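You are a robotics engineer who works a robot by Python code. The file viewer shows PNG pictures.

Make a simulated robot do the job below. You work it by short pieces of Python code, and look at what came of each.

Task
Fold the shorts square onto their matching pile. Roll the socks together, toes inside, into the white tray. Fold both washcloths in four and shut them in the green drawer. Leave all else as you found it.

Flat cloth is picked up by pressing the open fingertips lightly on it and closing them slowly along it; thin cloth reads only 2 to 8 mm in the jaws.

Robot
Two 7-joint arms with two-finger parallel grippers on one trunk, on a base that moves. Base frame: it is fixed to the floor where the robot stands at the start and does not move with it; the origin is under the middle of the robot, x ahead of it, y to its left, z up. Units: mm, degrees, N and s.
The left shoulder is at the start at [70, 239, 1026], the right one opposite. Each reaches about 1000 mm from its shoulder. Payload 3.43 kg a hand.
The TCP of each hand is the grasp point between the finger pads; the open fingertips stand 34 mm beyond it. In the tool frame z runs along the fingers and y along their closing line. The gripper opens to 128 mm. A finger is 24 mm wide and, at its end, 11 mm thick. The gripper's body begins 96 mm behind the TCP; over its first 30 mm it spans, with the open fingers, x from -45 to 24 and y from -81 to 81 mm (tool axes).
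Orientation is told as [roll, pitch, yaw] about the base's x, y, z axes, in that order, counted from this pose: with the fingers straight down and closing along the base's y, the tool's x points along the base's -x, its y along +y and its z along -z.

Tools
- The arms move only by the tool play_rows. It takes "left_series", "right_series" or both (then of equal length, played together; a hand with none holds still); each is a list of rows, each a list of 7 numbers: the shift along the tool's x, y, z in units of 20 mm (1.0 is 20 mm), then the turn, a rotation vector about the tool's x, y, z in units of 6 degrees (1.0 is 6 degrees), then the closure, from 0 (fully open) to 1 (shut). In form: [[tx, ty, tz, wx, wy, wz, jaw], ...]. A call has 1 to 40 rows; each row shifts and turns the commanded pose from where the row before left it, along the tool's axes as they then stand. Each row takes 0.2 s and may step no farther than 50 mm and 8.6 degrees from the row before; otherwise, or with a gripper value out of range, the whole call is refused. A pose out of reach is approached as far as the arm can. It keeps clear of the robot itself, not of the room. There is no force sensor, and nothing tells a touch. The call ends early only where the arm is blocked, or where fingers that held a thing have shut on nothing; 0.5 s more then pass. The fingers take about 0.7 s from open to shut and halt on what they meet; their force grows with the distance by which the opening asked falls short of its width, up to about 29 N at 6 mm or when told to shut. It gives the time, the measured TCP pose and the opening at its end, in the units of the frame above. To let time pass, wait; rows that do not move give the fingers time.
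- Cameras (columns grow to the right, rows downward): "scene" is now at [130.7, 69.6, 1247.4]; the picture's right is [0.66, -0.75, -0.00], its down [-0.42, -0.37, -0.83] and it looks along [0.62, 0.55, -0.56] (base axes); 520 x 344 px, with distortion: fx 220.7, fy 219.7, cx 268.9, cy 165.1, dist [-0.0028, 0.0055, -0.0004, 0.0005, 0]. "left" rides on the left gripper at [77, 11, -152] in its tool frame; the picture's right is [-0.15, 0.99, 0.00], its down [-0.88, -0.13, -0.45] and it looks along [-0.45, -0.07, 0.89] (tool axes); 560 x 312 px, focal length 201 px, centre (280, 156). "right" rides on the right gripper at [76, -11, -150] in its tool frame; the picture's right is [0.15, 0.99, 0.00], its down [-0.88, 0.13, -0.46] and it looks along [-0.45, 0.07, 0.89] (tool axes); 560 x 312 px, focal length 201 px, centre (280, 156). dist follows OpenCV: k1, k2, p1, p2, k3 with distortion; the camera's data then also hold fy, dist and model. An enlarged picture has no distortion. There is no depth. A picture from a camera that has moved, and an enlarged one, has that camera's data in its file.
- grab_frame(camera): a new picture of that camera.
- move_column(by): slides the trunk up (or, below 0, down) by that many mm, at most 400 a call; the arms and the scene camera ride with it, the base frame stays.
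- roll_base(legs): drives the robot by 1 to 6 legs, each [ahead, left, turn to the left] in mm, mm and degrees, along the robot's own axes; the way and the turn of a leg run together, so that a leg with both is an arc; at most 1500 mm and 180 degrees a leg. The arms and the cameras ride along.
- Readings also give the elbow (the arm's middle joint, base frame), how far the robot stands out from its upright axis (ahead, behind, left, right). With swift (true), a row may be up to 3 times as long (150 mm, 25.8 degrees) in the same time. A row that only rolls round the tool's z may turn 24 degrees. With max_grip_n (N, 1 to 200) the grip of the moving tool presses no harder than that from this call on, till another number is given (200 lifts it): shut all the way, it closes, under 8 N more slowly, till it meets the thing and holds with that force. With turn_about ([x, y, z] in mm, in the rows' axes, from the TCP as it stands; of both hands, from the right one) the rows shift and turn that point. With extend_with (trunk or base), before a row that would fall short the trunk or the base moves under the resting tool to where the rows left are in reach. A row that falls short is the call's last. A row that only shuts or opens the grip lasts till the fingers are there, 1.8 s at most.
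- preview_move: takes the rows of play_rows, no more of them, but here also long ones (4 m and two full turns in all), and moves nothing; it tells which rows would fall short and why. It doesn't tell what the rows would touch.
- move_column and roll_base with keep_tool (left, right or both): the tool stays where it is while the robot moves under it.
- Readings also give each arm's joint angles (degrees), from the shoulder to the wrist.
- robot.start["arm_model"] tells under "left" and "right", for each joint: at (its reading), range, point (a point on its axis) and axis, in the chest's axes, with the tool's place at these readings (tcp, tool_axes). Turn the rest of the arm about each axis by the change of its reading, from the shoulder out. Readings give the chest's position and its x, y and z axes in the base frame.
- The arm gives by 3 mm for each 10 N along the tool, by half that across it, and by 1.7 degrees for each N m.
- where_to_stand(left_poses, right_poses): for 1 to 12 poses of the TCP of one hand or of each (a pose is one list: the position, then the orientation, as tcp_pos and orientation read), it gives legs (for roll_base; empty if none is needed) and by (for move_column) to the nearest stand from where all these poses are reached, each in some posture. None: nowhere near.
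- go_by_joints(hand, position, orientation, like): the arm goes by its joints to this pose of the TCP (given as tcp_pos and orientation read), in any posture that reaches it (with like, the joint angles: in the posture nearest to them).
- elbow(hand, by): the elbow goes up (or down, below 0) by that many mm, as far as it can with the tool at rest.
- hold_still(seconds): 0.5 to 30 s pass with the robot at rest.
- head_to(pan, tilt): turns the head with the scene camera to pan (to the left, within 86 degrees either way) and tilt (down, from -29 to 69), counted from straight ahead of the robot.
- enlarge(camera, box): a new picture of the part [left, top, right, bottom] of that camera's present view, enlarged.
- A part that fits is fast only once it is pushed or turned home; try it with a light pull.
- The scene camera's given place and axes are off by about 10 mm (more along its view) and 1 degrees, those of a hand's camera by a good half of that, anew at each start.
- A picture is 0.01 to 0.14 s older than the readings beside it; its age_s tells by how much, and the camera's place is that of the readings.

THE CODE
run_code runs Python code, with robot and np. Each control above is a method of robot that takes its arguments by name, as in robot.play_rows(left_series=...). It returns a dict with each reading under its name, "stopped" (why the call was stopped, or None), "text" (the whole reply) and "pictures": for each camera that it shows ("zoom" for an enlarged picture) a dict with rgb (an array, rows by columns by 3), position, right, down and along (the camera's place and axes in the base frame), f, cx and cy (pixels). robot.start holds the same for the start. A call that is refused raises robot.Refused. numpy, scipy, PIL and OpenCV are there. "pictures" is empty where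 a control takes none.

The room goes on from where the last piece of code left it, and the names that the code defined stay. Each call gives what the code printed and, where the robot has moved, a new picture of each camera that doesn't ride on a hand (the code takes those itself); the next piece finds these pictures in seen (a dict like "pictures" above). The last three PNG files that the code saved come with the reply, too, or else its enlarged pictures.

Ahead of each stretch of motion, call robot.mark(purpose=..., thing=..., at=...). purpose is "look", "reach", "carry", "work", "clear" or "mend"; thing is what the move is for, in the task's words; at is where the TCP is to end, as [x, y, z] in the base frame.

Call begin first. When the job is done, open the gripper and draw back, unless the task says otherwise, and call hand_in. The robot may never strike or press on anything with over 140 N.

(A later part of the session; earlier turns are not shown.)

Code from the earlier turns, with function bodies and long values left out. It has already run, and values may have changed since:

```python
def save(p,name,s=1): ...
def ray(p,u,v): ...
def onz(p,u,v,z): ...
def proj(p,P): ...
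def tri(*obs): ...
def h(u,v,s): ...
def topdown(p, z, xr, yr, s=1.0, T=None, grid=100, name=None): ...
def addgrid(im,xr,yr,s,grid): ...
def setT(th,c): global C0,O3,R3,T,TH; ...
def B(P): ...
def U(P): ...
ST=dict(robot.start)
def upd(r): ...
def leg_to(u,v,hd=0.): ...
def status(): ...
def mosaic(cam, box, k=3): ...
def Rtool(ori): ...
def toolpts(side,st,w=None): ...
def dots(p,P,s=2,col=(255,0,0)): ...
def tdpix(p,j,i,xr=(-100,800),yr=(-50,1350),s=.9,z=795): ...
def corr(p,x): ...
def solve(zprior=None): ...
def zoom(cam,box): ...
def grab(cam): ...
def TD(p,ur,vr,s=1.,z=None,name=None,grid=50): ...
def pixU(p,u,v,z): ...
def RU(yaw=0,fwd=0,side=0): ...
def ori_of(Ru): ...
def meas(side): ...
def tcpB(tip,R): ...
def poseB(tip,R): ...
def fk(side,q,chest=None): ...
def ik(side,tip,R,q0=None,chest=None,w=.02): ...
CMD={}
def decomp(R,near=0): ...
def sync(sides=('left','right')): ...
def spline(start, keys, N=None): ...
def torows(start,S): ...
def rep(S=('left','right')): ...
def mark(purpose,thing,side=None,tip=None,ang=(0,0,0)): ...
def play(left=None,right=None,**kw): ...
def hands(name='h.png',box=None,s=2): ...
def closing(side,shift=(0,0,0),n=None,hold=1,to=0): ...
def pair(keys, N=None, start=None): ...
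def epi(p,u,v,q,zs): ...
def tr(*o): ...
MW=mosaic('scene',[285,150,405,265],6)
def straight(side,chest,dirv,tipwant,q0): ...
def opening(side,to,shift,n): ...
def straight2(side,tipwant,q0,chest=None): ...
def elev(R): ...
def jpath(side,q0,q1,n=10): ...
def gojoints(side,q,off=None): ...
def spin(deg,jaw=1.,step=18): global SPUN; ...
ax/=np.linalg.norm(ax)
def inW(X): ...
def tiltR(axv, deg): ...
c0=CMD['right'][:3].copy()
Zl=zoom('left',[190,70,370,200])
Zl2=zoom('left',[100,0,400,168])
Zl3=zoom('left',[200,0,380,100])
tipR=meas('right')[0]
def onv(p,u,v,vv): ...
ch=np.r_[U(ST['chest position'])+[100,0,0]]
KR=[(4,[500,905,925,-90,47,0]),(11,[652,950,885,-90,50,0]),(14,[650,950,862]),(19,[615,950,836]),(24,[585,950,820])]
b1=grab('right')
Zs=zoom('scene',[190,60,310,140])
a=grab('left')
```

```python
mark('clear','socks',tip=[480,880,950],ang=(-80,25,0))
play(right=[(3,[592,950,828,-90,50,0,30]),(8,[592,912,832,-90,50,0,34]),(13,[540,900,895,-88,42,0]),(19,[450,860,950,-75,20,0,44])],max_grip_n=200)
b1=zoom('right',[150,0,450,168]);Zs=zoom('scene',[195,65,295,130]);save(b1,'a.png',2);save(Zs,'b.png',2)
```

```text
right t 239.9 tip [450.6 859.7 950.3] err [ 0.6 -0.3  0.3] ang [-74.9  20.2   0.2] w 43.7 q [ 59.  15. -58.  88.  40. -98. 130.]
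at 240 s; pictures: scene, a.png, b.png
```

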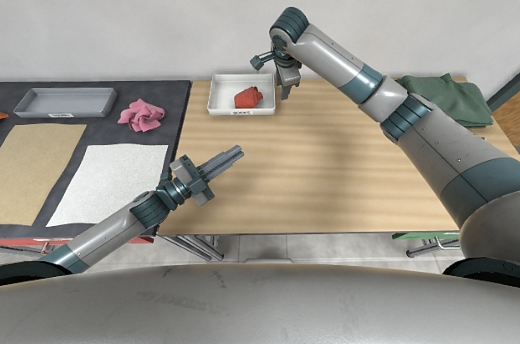

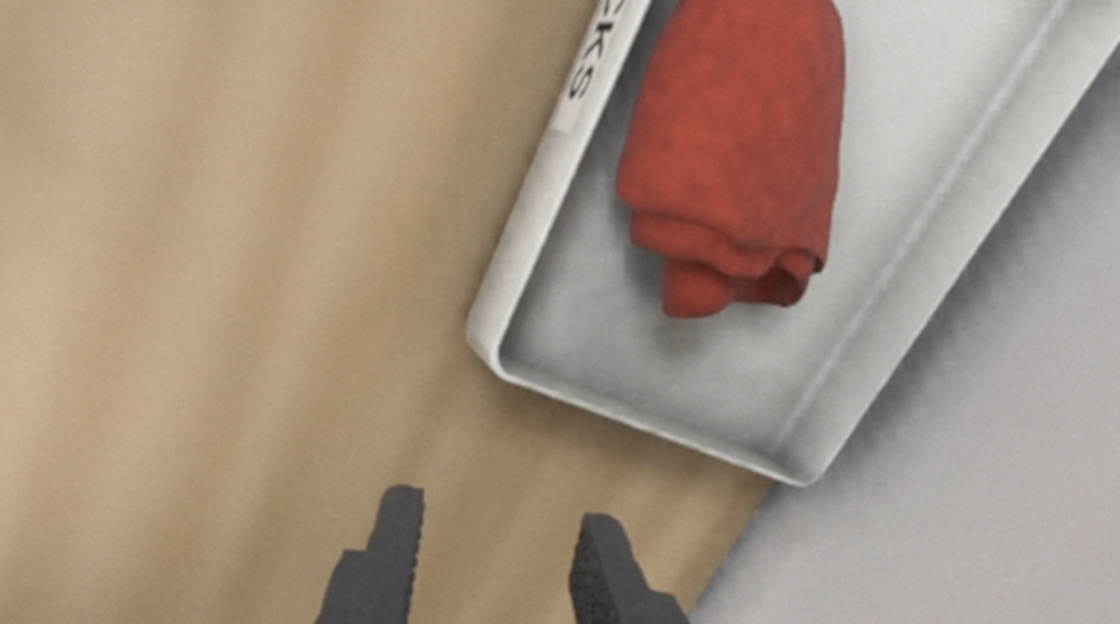

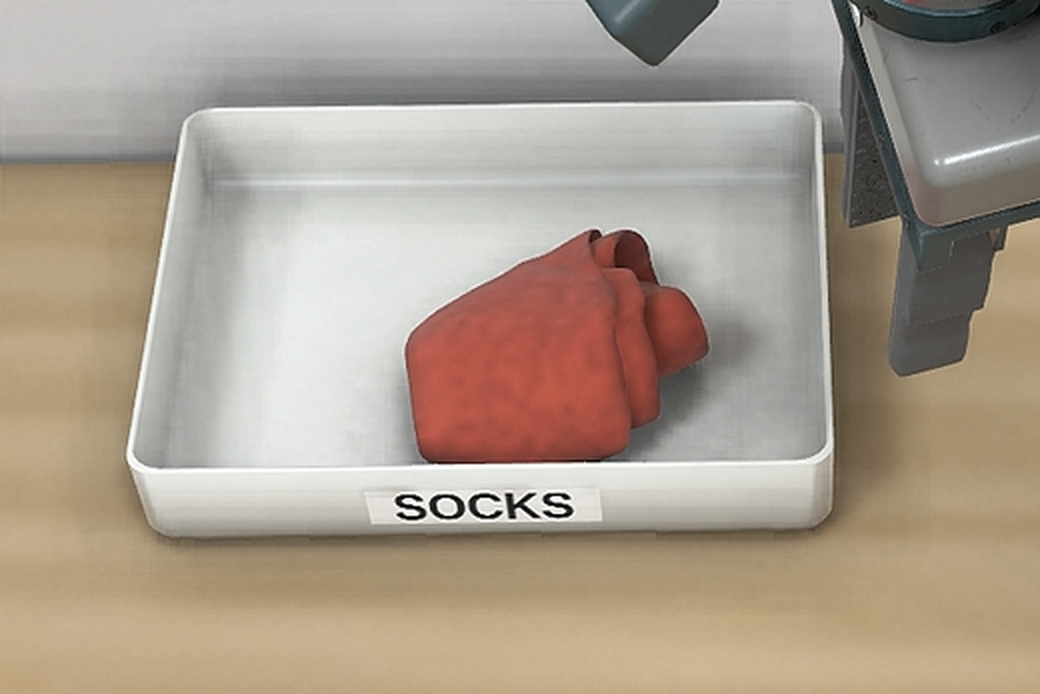

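```python
qn,e=ik('left',np.array([250,1200,960.]),RU(0),[51,53,-70,116,65,-89,60]);print(qn,e)
jpath('left',ST['left_joint angles'],qn)
TD(MW,(20,400),(10,350),3,z=820,name='a.png',grid=20);
```

```text
[ 61.1  52.  -65.7 116.9  74.9 -98.4  60.5] 0.0017267464501551607
0.0 tip [194.6 984.4 969.9] cam [ 135.1 1175.   925.7] wrist [  26.  1195.3  969.9] elbow [-197.4 1447.6  998.4]
0.1 tip [ 185.   957.6 1016.5] cam [ 171.  1159.2  984.9] wrist [  56.4 1193.   985.7] elbow [-162.5 1450.2 1003.4]
0.2 tip [ 162.7  935.7 1044.4] cam [ 185.7 1138.9 1042.7] wrist [  85.5 1191.3 1004.1] elbow [-128.7 1452.9 1012.2]
0.3 tip [ 135.9  922.4 1051.5] cam [ 182.  1117.8 1090.6] wrist [ 113.1 1190.2 1025.1] elbow [ -96.5 1455.6 1024.7]
0.4 tip [ 113.   921.  1039.6] cam [ 166.2 1100.2 1122.8] wrist [ 139.1 1189.7 1048.4] elbow [ -66.2 1458.3 1040.6]
0.5 tip [ 101.1  933.9 1013.9] cam [ 146.3 1090.2 1137.9] wrist [ 163.2 1189.8 1073.9] elbow [ -38.2 1461.1 1059.6]
0.6 tip [104.8 962.1 982.1] cam [ 130.3 1091.1 1138.8] wrist [ 185.3 1190.5 1101.6] elbow [ -12.8 1463.8 1081.4]
0.7 tip [ 125.2 1005.4  953.1] cam [ 124.  1104.2 1132.1] wrist [ 205.2 1191.8 1131.2] elbow [   9.7 1466.6 1105.6]
0.8 tip [ 160.1 1061.8  935.6] cam [ 129.3 1128.8 1126.3] wrist [ 222.7 1193.9 1162.6] elbow [  29.1 1469.4 1131.9]
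0.9 tip [ 204.2 1128.1  936.6] cam [ 144.5 1162.2 1129.2] wrist [ 237.7 1196.6 1195.6] elbow [  45.2 1472.3 1159.9]
1.0 tip [ 250. 1200.  960.] cam [ 165. 1200. 1146.] wrist [ 250.  1199.9 1230. ] elbow [  57.8 1475.2 1189.1]
at 240 s; pictures: a.png
```

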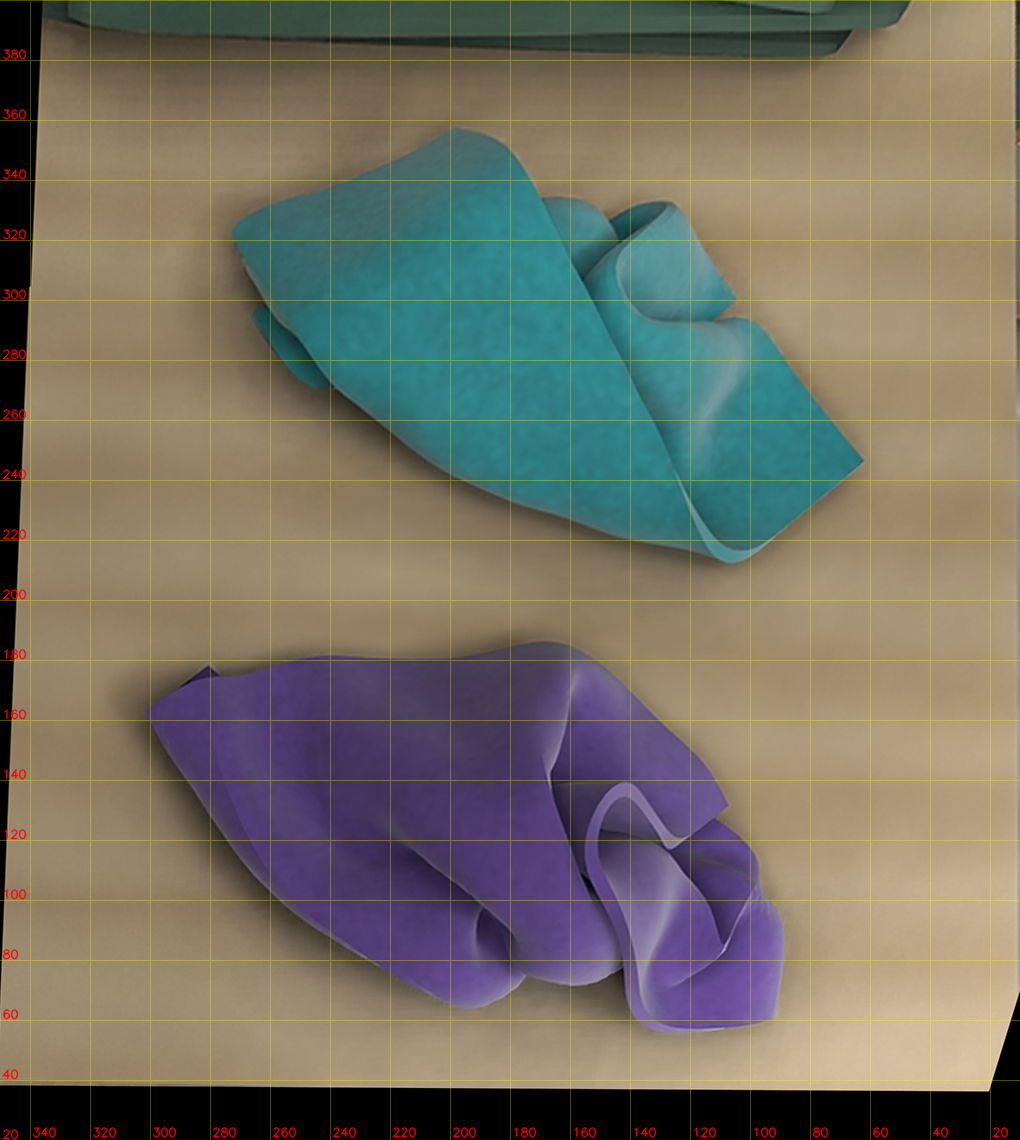

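```python
mark('reach','washcloths',tip=[250,1200,960])
gojoints('left',qn);sync()
mark('reach','washcloths',tip=[290,-40,960])
play(left=[(10,[None,None,None,None,None,None,44])],right=[(14,[265,480,960,0,0,0,44])])
upd(robot.roll_base(legs=[leg_to(-250,400)]));sync();status()
Mw=mosaic('scene',[280,125,410,245],6);save(Mw,'a.png',1.4)
a,b=hands('b.png')
```

```text
t 244.2 q [ 60.9  52.  -65.4 117.1  74.7 -98.6  60.5] tip [ 252.4 1201.3  957.3] z [-0. -0. -1.] elev -90.0 w 7.3
left t 248.3 tip [ 252.  1201.4  957.4] err [-0.5  0.1  0.1] ang [-0.1  0.   0.2] w 45.4 q [ 61.  52. -65. 117.  74. -99.  60.]
right t 248.3 tip [264.7 479.9 959.2] err [-0.3 -0.1 -0.8] ang [-0.1  0.2  0.3] w 43.7 q [ 54.  64. -56. 107.  76. -95.  37.]
t 251.8 base uv [-249.   392.3] hd 0.3 chest z 1315.4 head [0.1, 59.9] out [600.0, 300.0, 640.0, 700.0]
left [275.1 681.3 991.5] ori [0.1 0.  0.7] w 45.4 q [ 60.8  52.1 -65.4 117.1  74.6 -98.5  60.3] elbow [  75.3  954.7 1188. ]
right [297.4 -40.1 993.1] ori [ 0.3 -0.2  0.7] w 43.7 q [ 54.5  64.4 -56.1 106.6  76.3 -94.8  36.8] elbow [   6.3 -219.7 1209. ]
at 252 s; pictures: scene, a.png, b.png
```

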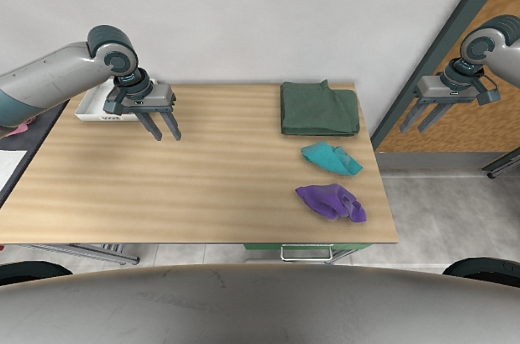

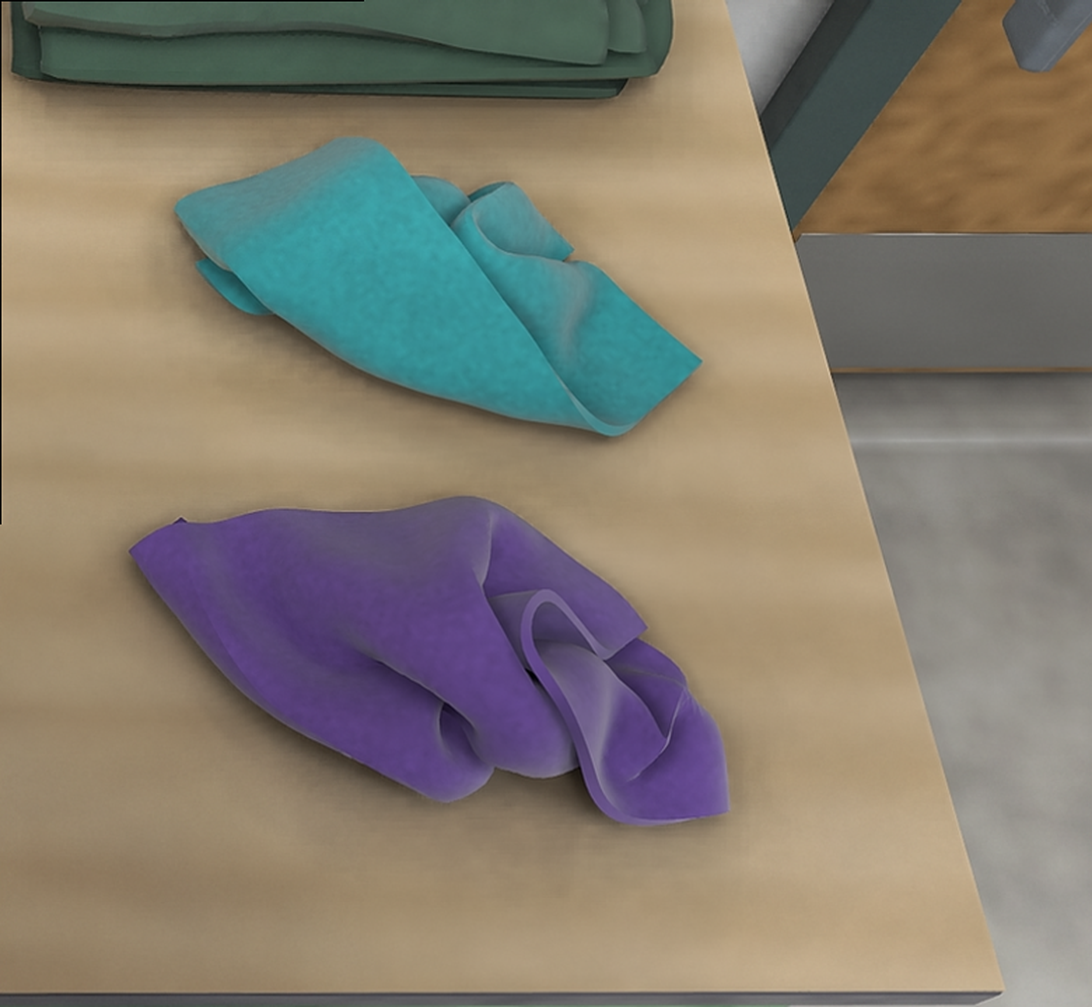

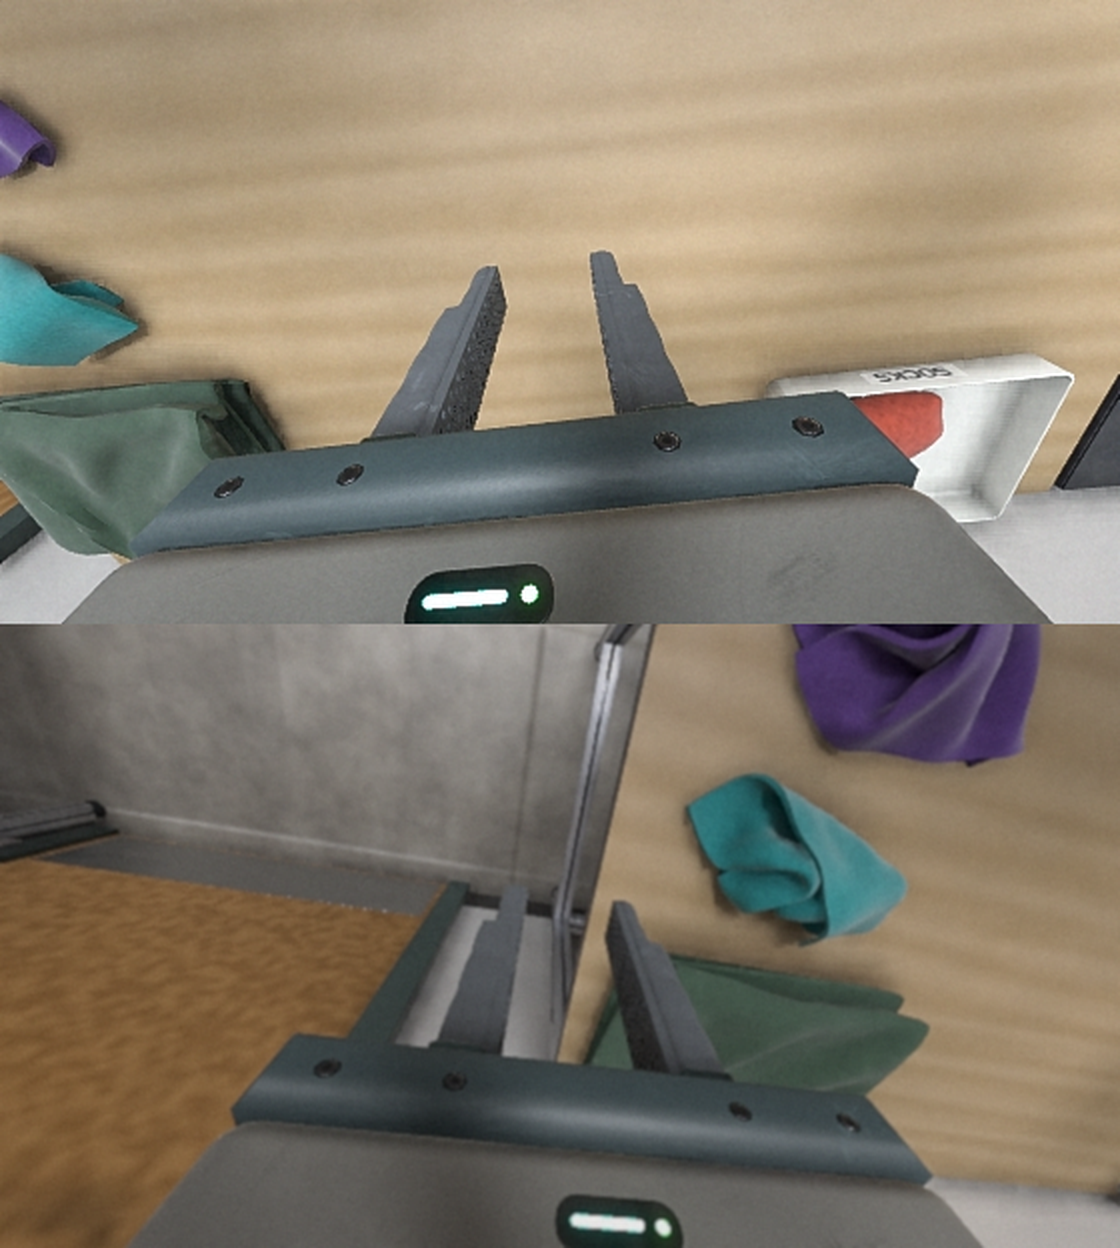

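```python
Zr=zoom('right',[320,55,490,175]);save(Zr,'a.png',2)
Zl=zoom('left',[0,110,160,290]);save(Zl,'b.png',2)
Zr2=zoom('right',[380,0,540,90]);save(Zr2,'c.png',2)
```

```text
at 252 s; pictures: a.png, b.png, c.png
```

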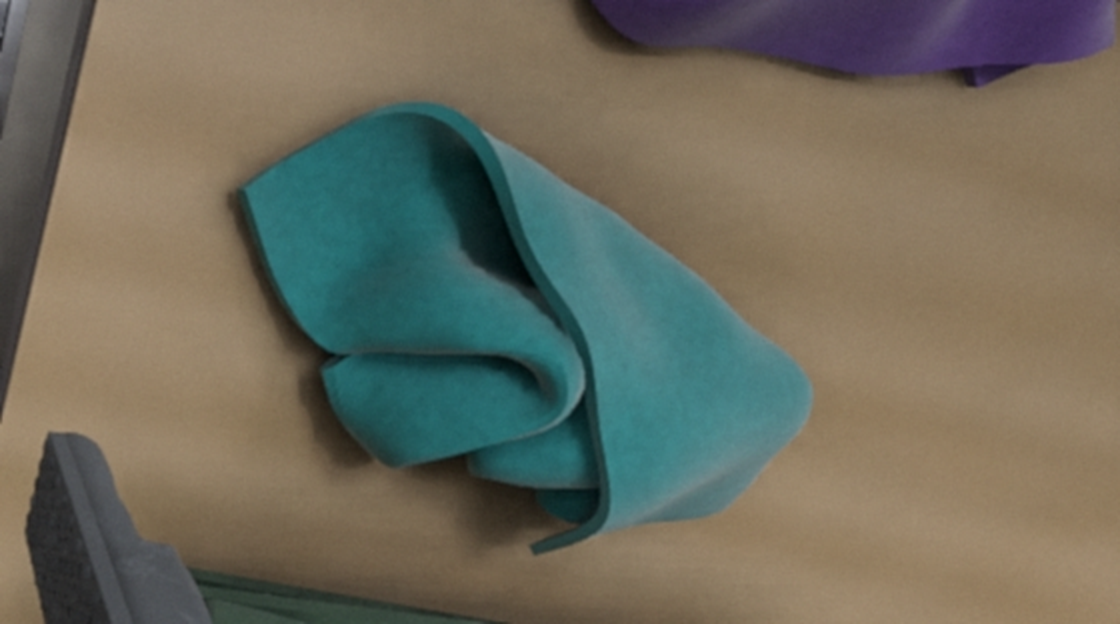

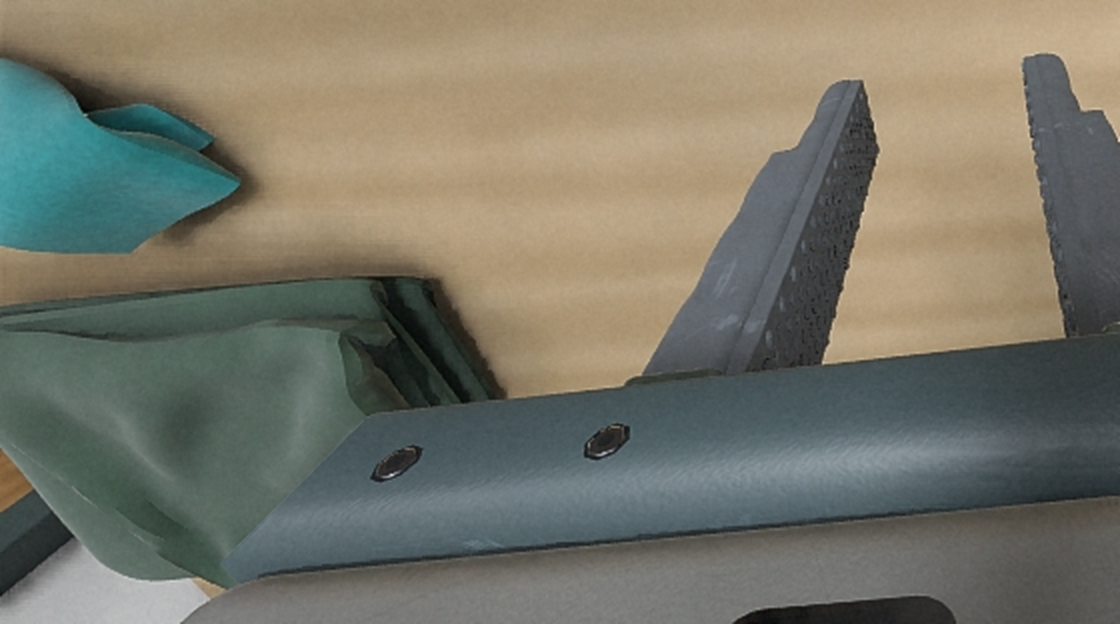

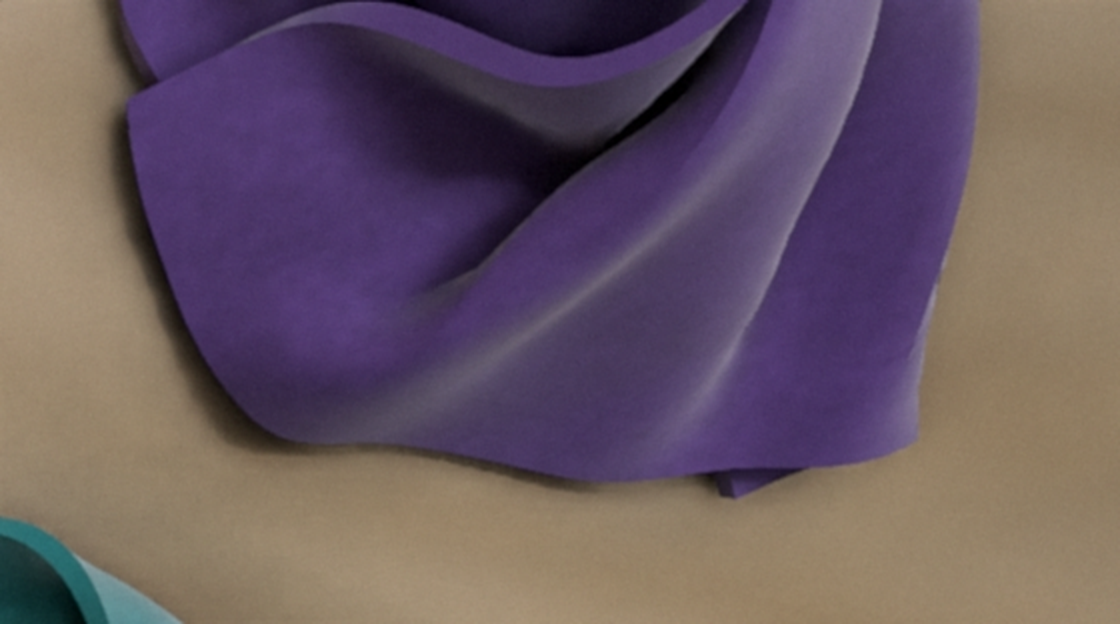

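```python
print('C1',tr((Zr,241,191,2),(Mw,702,362,1.4)))
print('C2',tr((Zr,533,549,2),(Zl,133,251,2)))
print('left tip',tr((Zl,240,182,2),(Mw,175,208,1.4)))
def edge3(pa,ptsa,sa,pb,polyb,sb):
    # points of a curve in picture a, matched along their rays to a polyline in picture b
    Pb=np.array([h(*q,sb) for q in polyb],float);Pb=np.vstack([np.linspace(Pb[i],Pb[i+1],30) for i in range(len(Pb)-1)])
    for q in ptsa:
        zs=np.arange(798,890,.5);P=np.array([onz(pa,*h(*q,sa),z) for z in zs]);uv=proj(pb,P)
        d=np.linalg.norm(uv[:,None]-Pb[None],axis=2).min(1);i=d.argmin();print(q,U(P[i]),round(d[i],1))
edge3(Mw,[(660,402),(615,432),(580,402),(545,355),(500,295),(452,228),(415,178),(385,146)],1.4,Zr,[(241,191),(330,135),(410,105),(460,118),(495,170),(525,250),(580,335),(597,430),(605,505),(590,532),(533,549)],2)
Zp=zoom('scene',[270,72,370,140]);save(Zp,'a.png',2)
```

```text
C1 (array([251.4,  57.5, 809.3]), [0.9, 0.9])
C2 (array([355.7, 199.3, 821.8]), [0.8, 0.8])
left tip (array([327.8, 270.7, 809.9]), [0.1, 0.1])
(660, 402) [222.5  86.4 827. ] 0.1
(615, 432) [217.5  99.9 810.5] 2.8
(580, 402) [224.2 117.1 824. ] 0.4
(545, 355) [240.6 131.1 833.5] 0.5
(500, 295) [261.9 148.9 845. ] 0.5
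(452, 228) [287.3 167.2 855.5] 0.6
(415, 178) [309.7 179.7 858.5] 0.5
(385, 146) [328.3 188.8 855. ] 0.2
at 252 s; pictures: a.png
```

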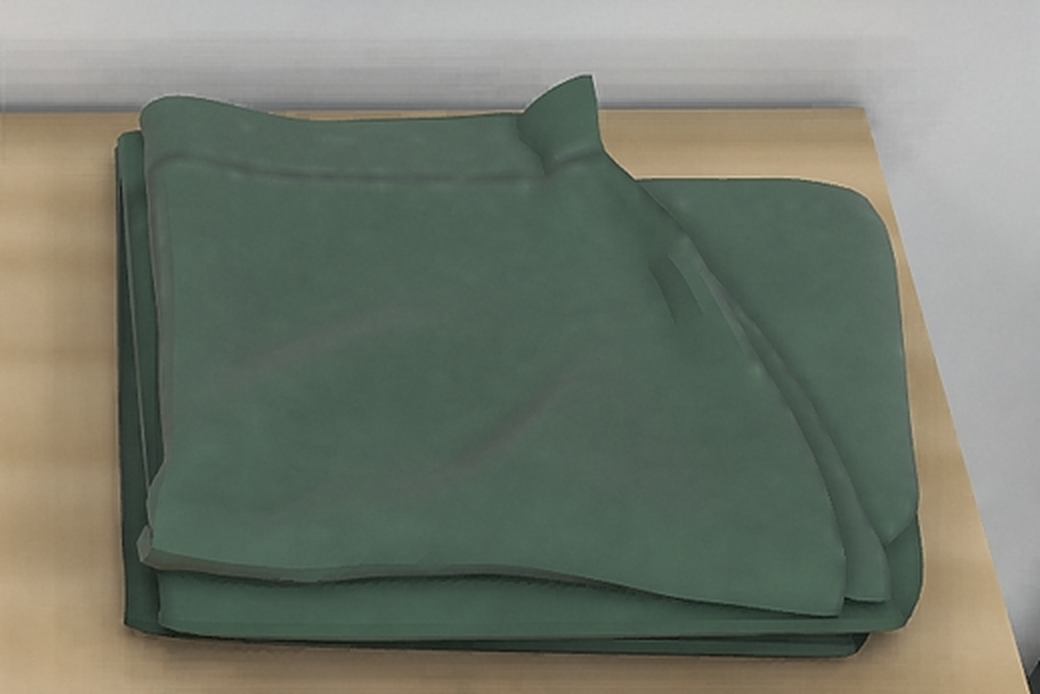

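```python
print(tr((Zp,152,527,2),(Zl,338,333,2)),tr((Zp,141,545,2),(Zl,387,323,2)))
Zr3=zoom('right',[320,150,480,240]);save(Zr3,'a.png',2)
print(tr((Zp,152,527,2),(b,927,1026-624,2)),tr((Zp,160,620,2),(b,902,998-624,2)))
Mw2=Mw
TD(Mw,(190,380),(30,300),4,z=808,name='b.png',grid=20);
```

```text
(array([401.4, 332.6, 863.4]), [2.6, 2.6]) (array([413.9, 334.8, 839.8]), [1.8, 1.8])
(array([404.8, 331.6, 859. ]), [2.8, 2.8]) (array([394.1, 327.5, 824.1]), [0.3, 0.3])
at 252 s; pictures: a.png, b.png
```

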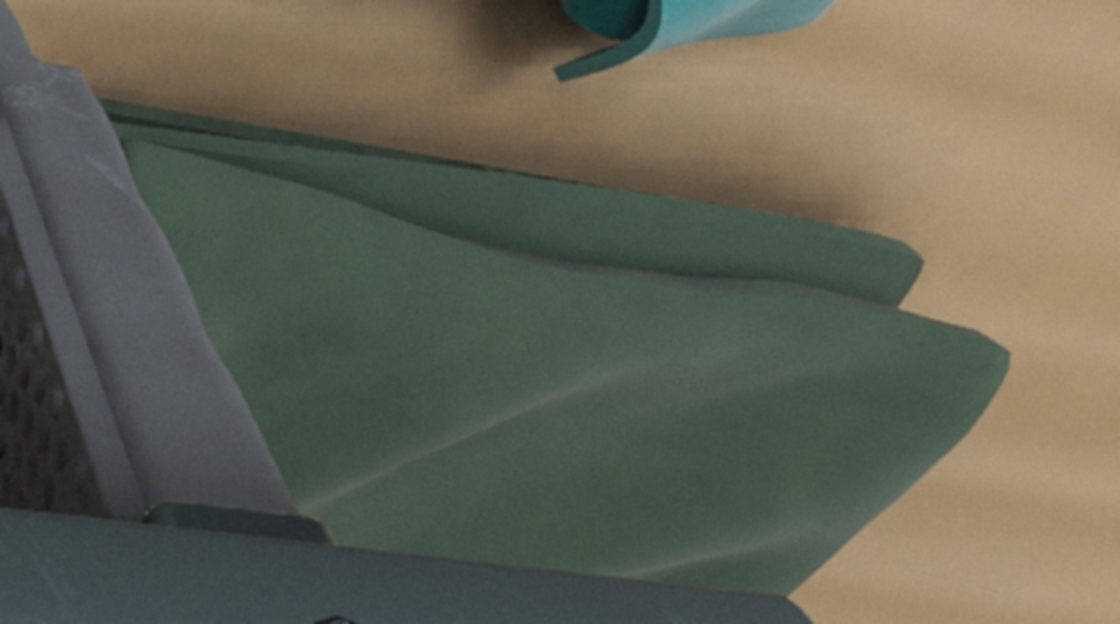

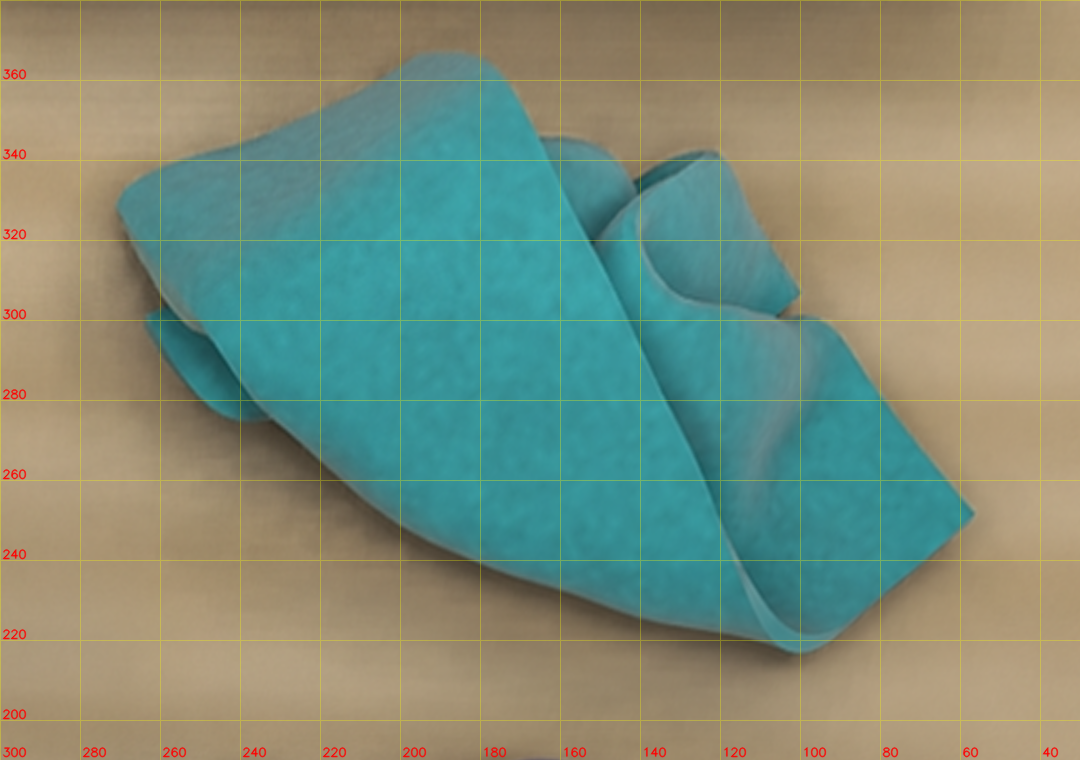

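```python
mark('reach','washcloths',tip=[251,85,803])
KL=[(12,[414,275,895,0,0,0,100]),(14,[414,257,868]),(18,[414,256,836])]
KR=[(10,[255,78,860,0,0,0,38]),(14,[251.5,85,818]),(18,[251.5,85,801])]
play(left=KL,right=KR,preview=True)
play(left=KL,right=KR)
b1=zoom('right',[160,60,400,194]);save(b1,'a.png',2)
```

```text
{'left': (np.float64(48.4), np.float64(0.1)), 'right': (np.float64(20.8), np.float64(0.1))} every row is in reach
left t 255.9 tip [413.6 255.5 841.7] err [-0.4 -0.5  5.7] ang [0.1 0.2 0.2] w 98.9 q [ 66. -12. -77.  47.  60. -86.  56.]
right t 255.9 tip [251.1  85.1 804. ] err [-0.4  0.1  3. ] ang [0.2 0.2 0.1] w 37.7 q [ 41.  52. -64. 111.  59. -86.  53.]
at 257 s; pictures: scene, a.png
```

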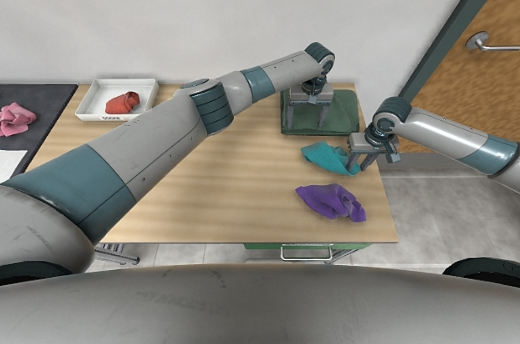

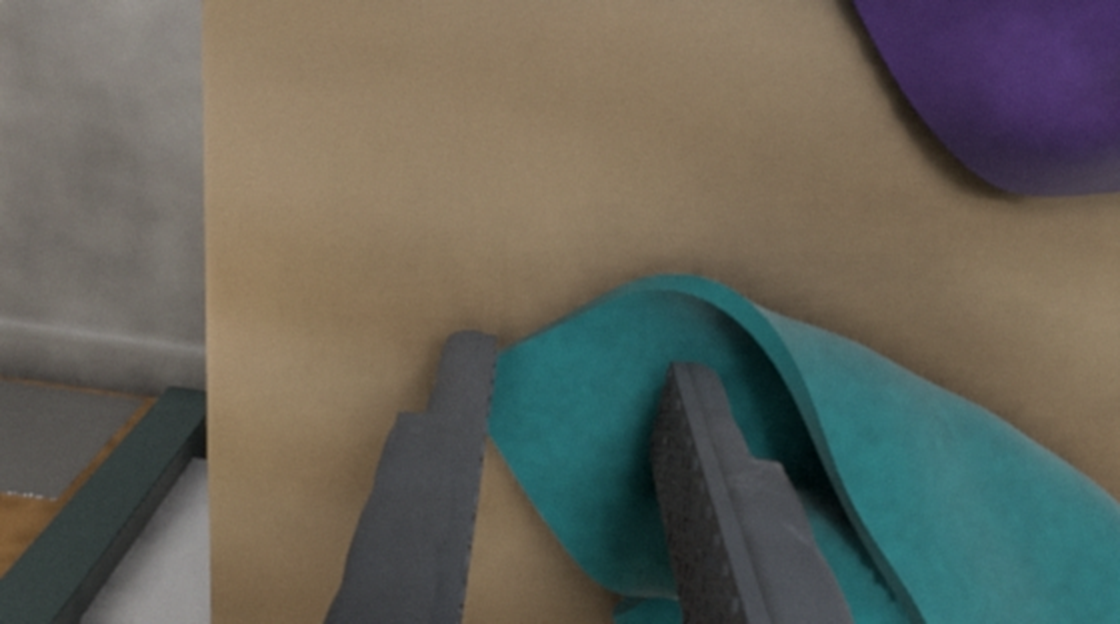

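```python
Lp=spline(CMD['left'],[(3,[414,258,872]),(9,[380,420,930,0,0,-15,70])])
play(left=Lp,right=closing('right',(0,15,0.5)))
b1=zoom('right',[160,60,400,194]);save(b1,'a.png',2)
if ST['right_gripper_width']>2.5:
    mark('carry','washcloths',tip=[280,380,1200])
    KR=[(5,[255,105,900]),(11,[265,190,1100,0,5,0]),(18,[280,370,1205,0,15,0])]
    KL=[(12,[300,640,980,0,0,-50,60])]
    play(left=KL,right=KR,preview=True)
    play(left=KL,right=KR)
    a,b=hands('b.png');Zs=zoom('scene',[180,30,380,200]);save(Zs,'c.png',2)
```

```text
left t 263.0 tip [379.6 420.4 930.4] err [-0.4  0.4  0.4] ang [ -0.    0.1 -15. ] w 69.2 q [ 61.  21. -64.  91.  70. -90.  61.]
right t 263.0 tip [251.4 100.3 804.1] err [-0.1  0.3  2.6] ang [0.2 0.2 0. ] w 3.4 q [ 42.  51. -65. 112.  58. -87.  55.]
{'left': (np.float64(31.5), np.float64(4.3)), 'right': (np.float64(41.5), np.float64(1.9))} every row is in reach
STOPPED stopped in row 3 (right hand): the held thing left the tool; the commanded pose is now the measured one
clock: 264.0
left_tcp_pos: [849.9, 720.6, 969.0]
left_orientation: [-19.8, -0.1, 23.1]
left_gripper_width: 69.2
left_joint angles: [58.6, 27.1, -61.2, 95.8, 73.0, -87.4, 58.9]
left_elbow: [527.0, 956.0, 1124.0]
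right_tcp_pos: [882.4, 344.5, 876.2]
right_orientation: [0.0, -0.3, 23.1]
right_gripper_width: 0.0
right_joint angles: [44.8, 51.8, -63.3, 115.0, 61.3, -91.0, 56.6]
right_elbow: [789.0, 16.0, 1122.0]
left joints allow a turn about the tool's z of: [230.0, -130.0]
right joints allow a turn about the tool's z of: [130.0, -240.0]
trunk travel left (down, up): [-796.0, 144.0]
robot x, y, heading: [308.0, 415.7, 23.3]
stands out: [670.0, 300.0, 490.0, 640.0]
chest position: [312.5, 418.6, 1315.8]
chest axes: [[0.9182, 0.3961, -0.0036], [-0.3961, 0.9182, 0.0], [0.0033, 0.0015, 1.0]]
head pan, tilt: [0.1, 59.9]
stopped in row 3 (right hand): the held thing left the tool; the commanded pose is now the measured one
left t 264.0 tip [369. 450. 937.] err [  69. -190.  -43.] ang [  0.1   0.1 -19.8] w 69.2 q [ 59.  27. -61.  96.  73. -87.  59.]
right t 264.0 tip [252.2 102.6 842.2] err [ -27.8 -267.4 -362.8] ang [0.1 0.3 0. ] w 0.0 q [ 45.  52. -63. 115.  61. -91.  57.]
Traceback (most recent call last):
  File "code77", line 10, in <module>
    play(left=KL,right=KR)
    ~~~~^^^^^^^^^^^^^^^^^^
  File "code14", line 11, in play
    return _play(left=S.get('left'),right=S.get('right'),**kw)
  File "code12", line 41, in play
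    print(r['text']);rep();raise RuntimeError('stopped or off')
                           ^^^^^^^^^^^^^^^^^^^^^^^^^^^^^^^^^^^^
RuntimeError: stopped or off
at 264 s; pictures: scene, a.png
```

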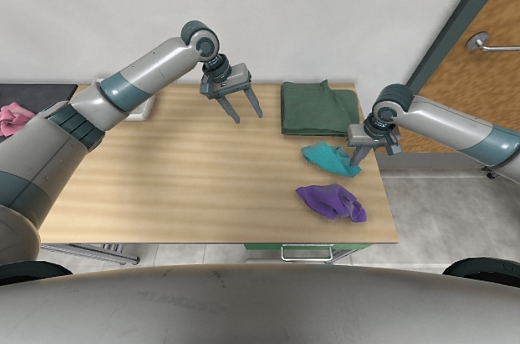

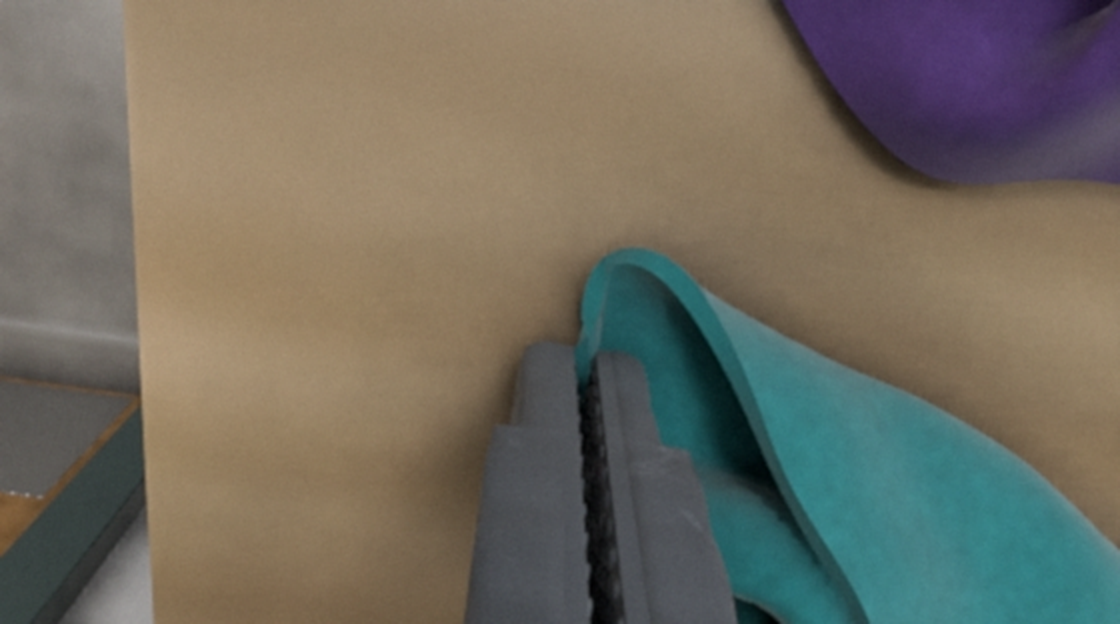

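```python
sync();CMD['left'][6]=69
play(right=[(5,[252,70,850,0,0,0,56])],quiet=True)
b1=zoom('right',[160,40,440,200]);save(b1,'a.png',2)
TD(b1,(190,330),(20,180),5,z=806,name='b.png',grid=20)
a=grab('left');save(a,'c.png',2)
```

```text
at 265 s; pictures: scene, a.png, b.png, c.png
```

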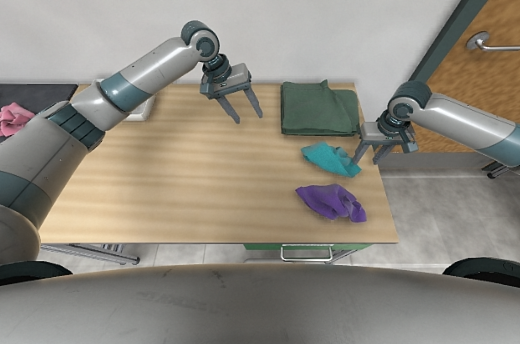

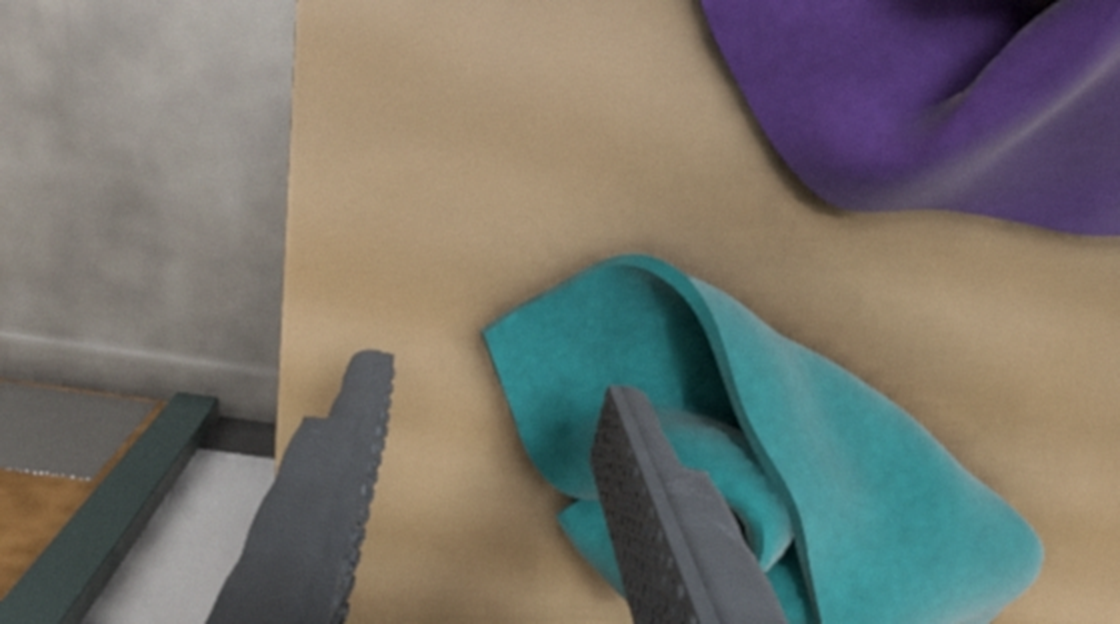

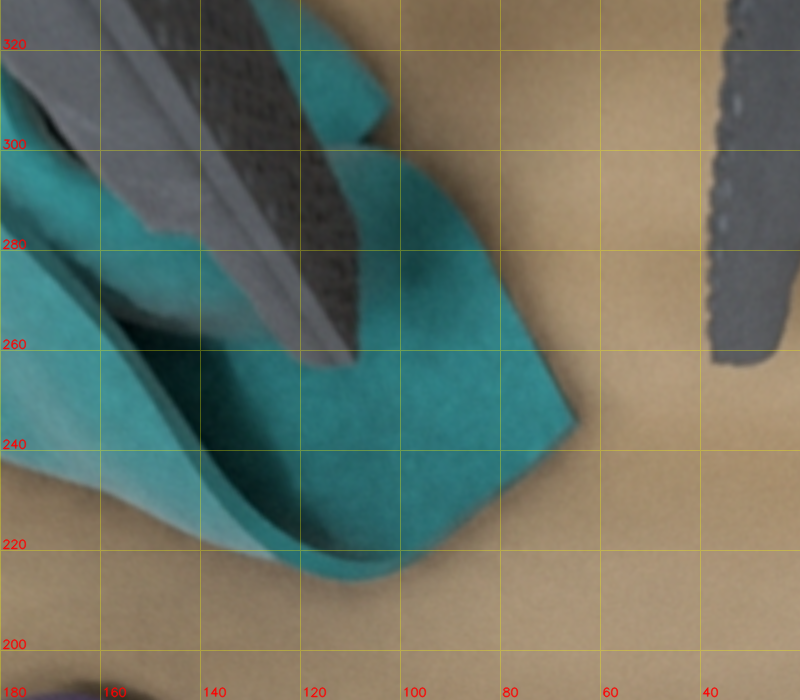

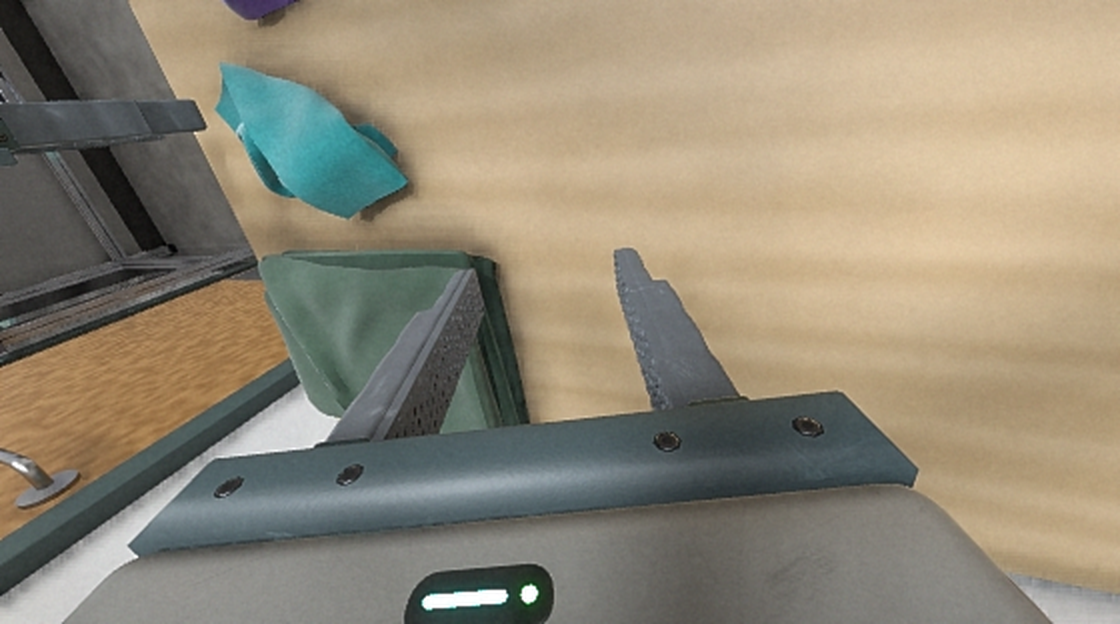

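```python
mark('mend','washcloths',tip=[250,104,803])
play(right=[(5,[250,102,815,0,0,0,52]),(8,[250,104,801.5])])
b0=zoom('right',[180,70,420,204])
play(right=closing('right',(0,8,0)))
b1=zoom('right',[180,70,420,204]);save(np.vstack([b0['rgb'],b1['rgb']]),'a.png',2)
a=zoom('left',[70,20,220,110]);save(a,'b.png',2)
```

```text
right t 267.8 tip [250.4 103.3 803.8] err [ 0.4 -0.7  2.3] ang [ 0.1 -0.1  0.2] w 52.7 q [ 42.  50. -64. 112.  58. -88.  55.]
right t 272.7 tip [250.9 109.8 803.8] err [ 0.9 -2.2  2.3] ang [-0.1  0.1 -0. ] w 4.4 q [ 42.  50. -64. 112.  58. -88.  56.]
at 273 s; pictures: scene, a.png, b.png
```

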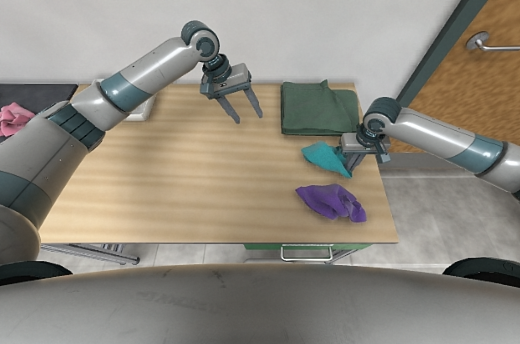

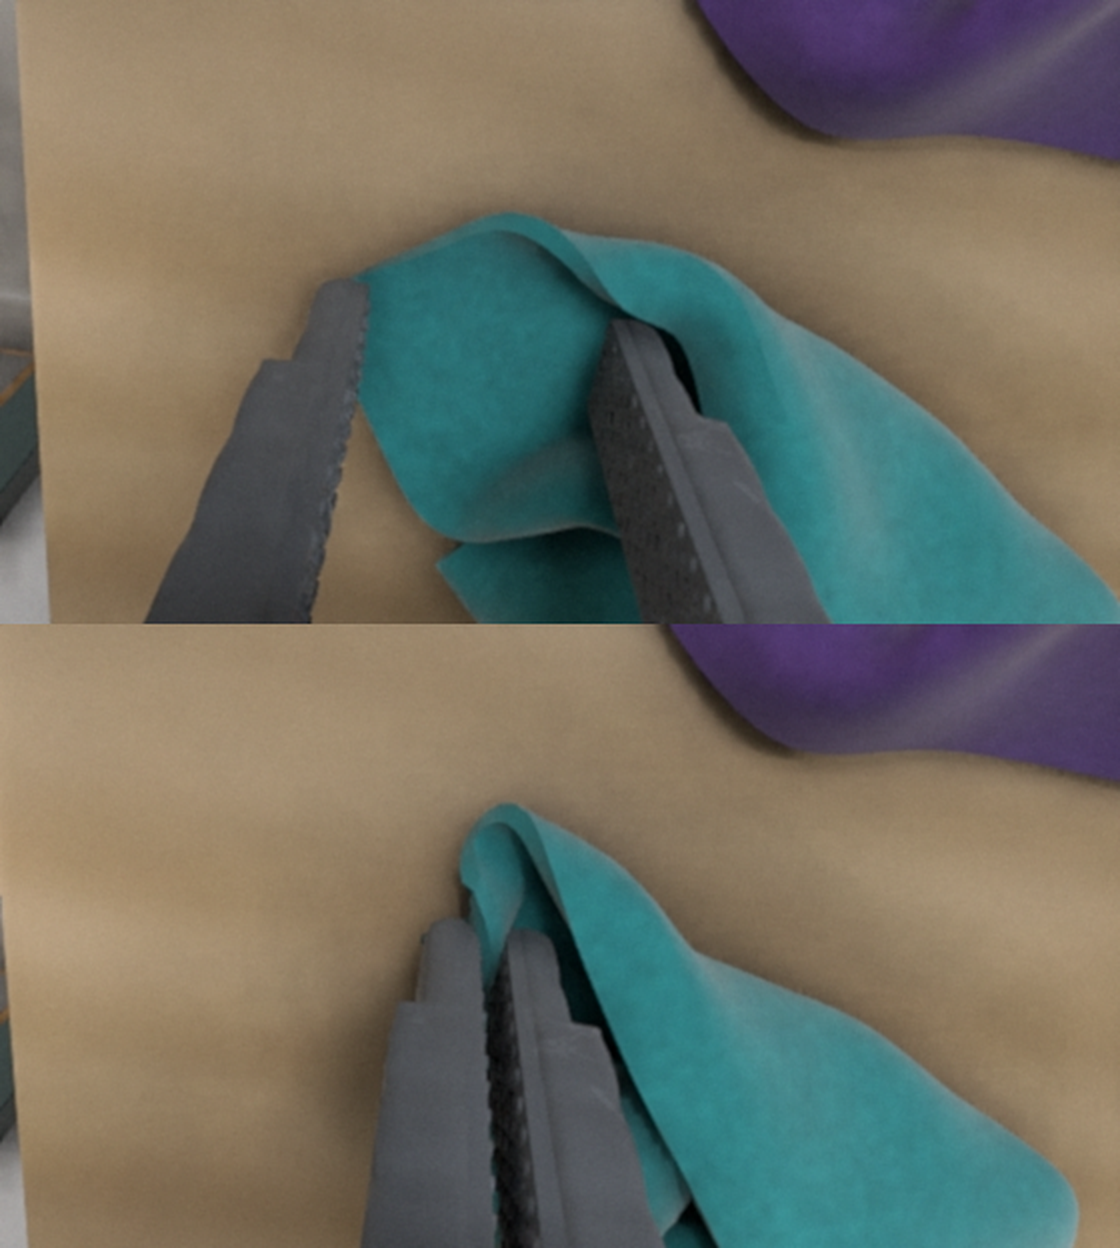

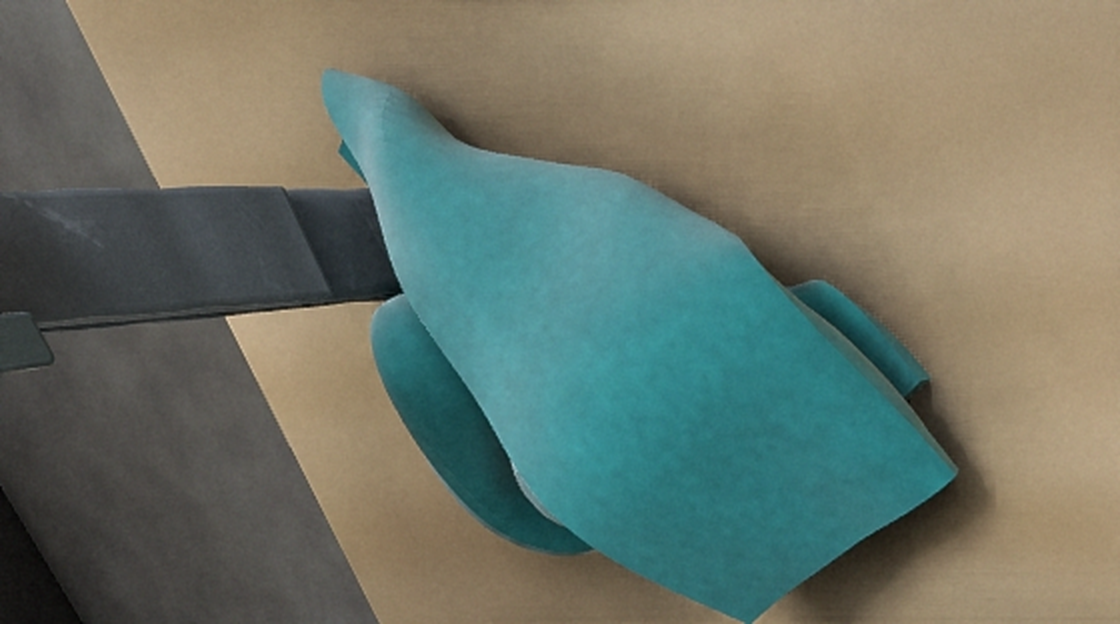

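```python
mark('carry','washcloths',tip=[280,370,1205])
KR=[(6,[251,112,880]),(13,[262,190,1090,0,5,0]),(20,[280,370,1205,0,15,0])]
KL=[(12,[300,640,980,0,0,-50,60])]
play(left=KL,right=KR)
a,b=hands('b.png');Zs=zoom('scene',[180,30,380,200]);save(Zs,'c.png',2)
```

```text
left t 278.1 tip [300.4 639.9 980. ] err [ 0.4 -0.1 -0. ] ang [  0.    0.  -49.8] w 60.2 q [ 36.  56. -38. 100. 108. -74.  25.]
right t 278.1 tip [ 280.8  369.2 1204.2] err [ 0.8 -0.8 -0.8] ang [-0.1 15.  -0.1] w 4.4 q [ 103.   21.  -80.  117.   92. -100.   96.]
at 281 s; pictures: scene, b.png, c.png
```

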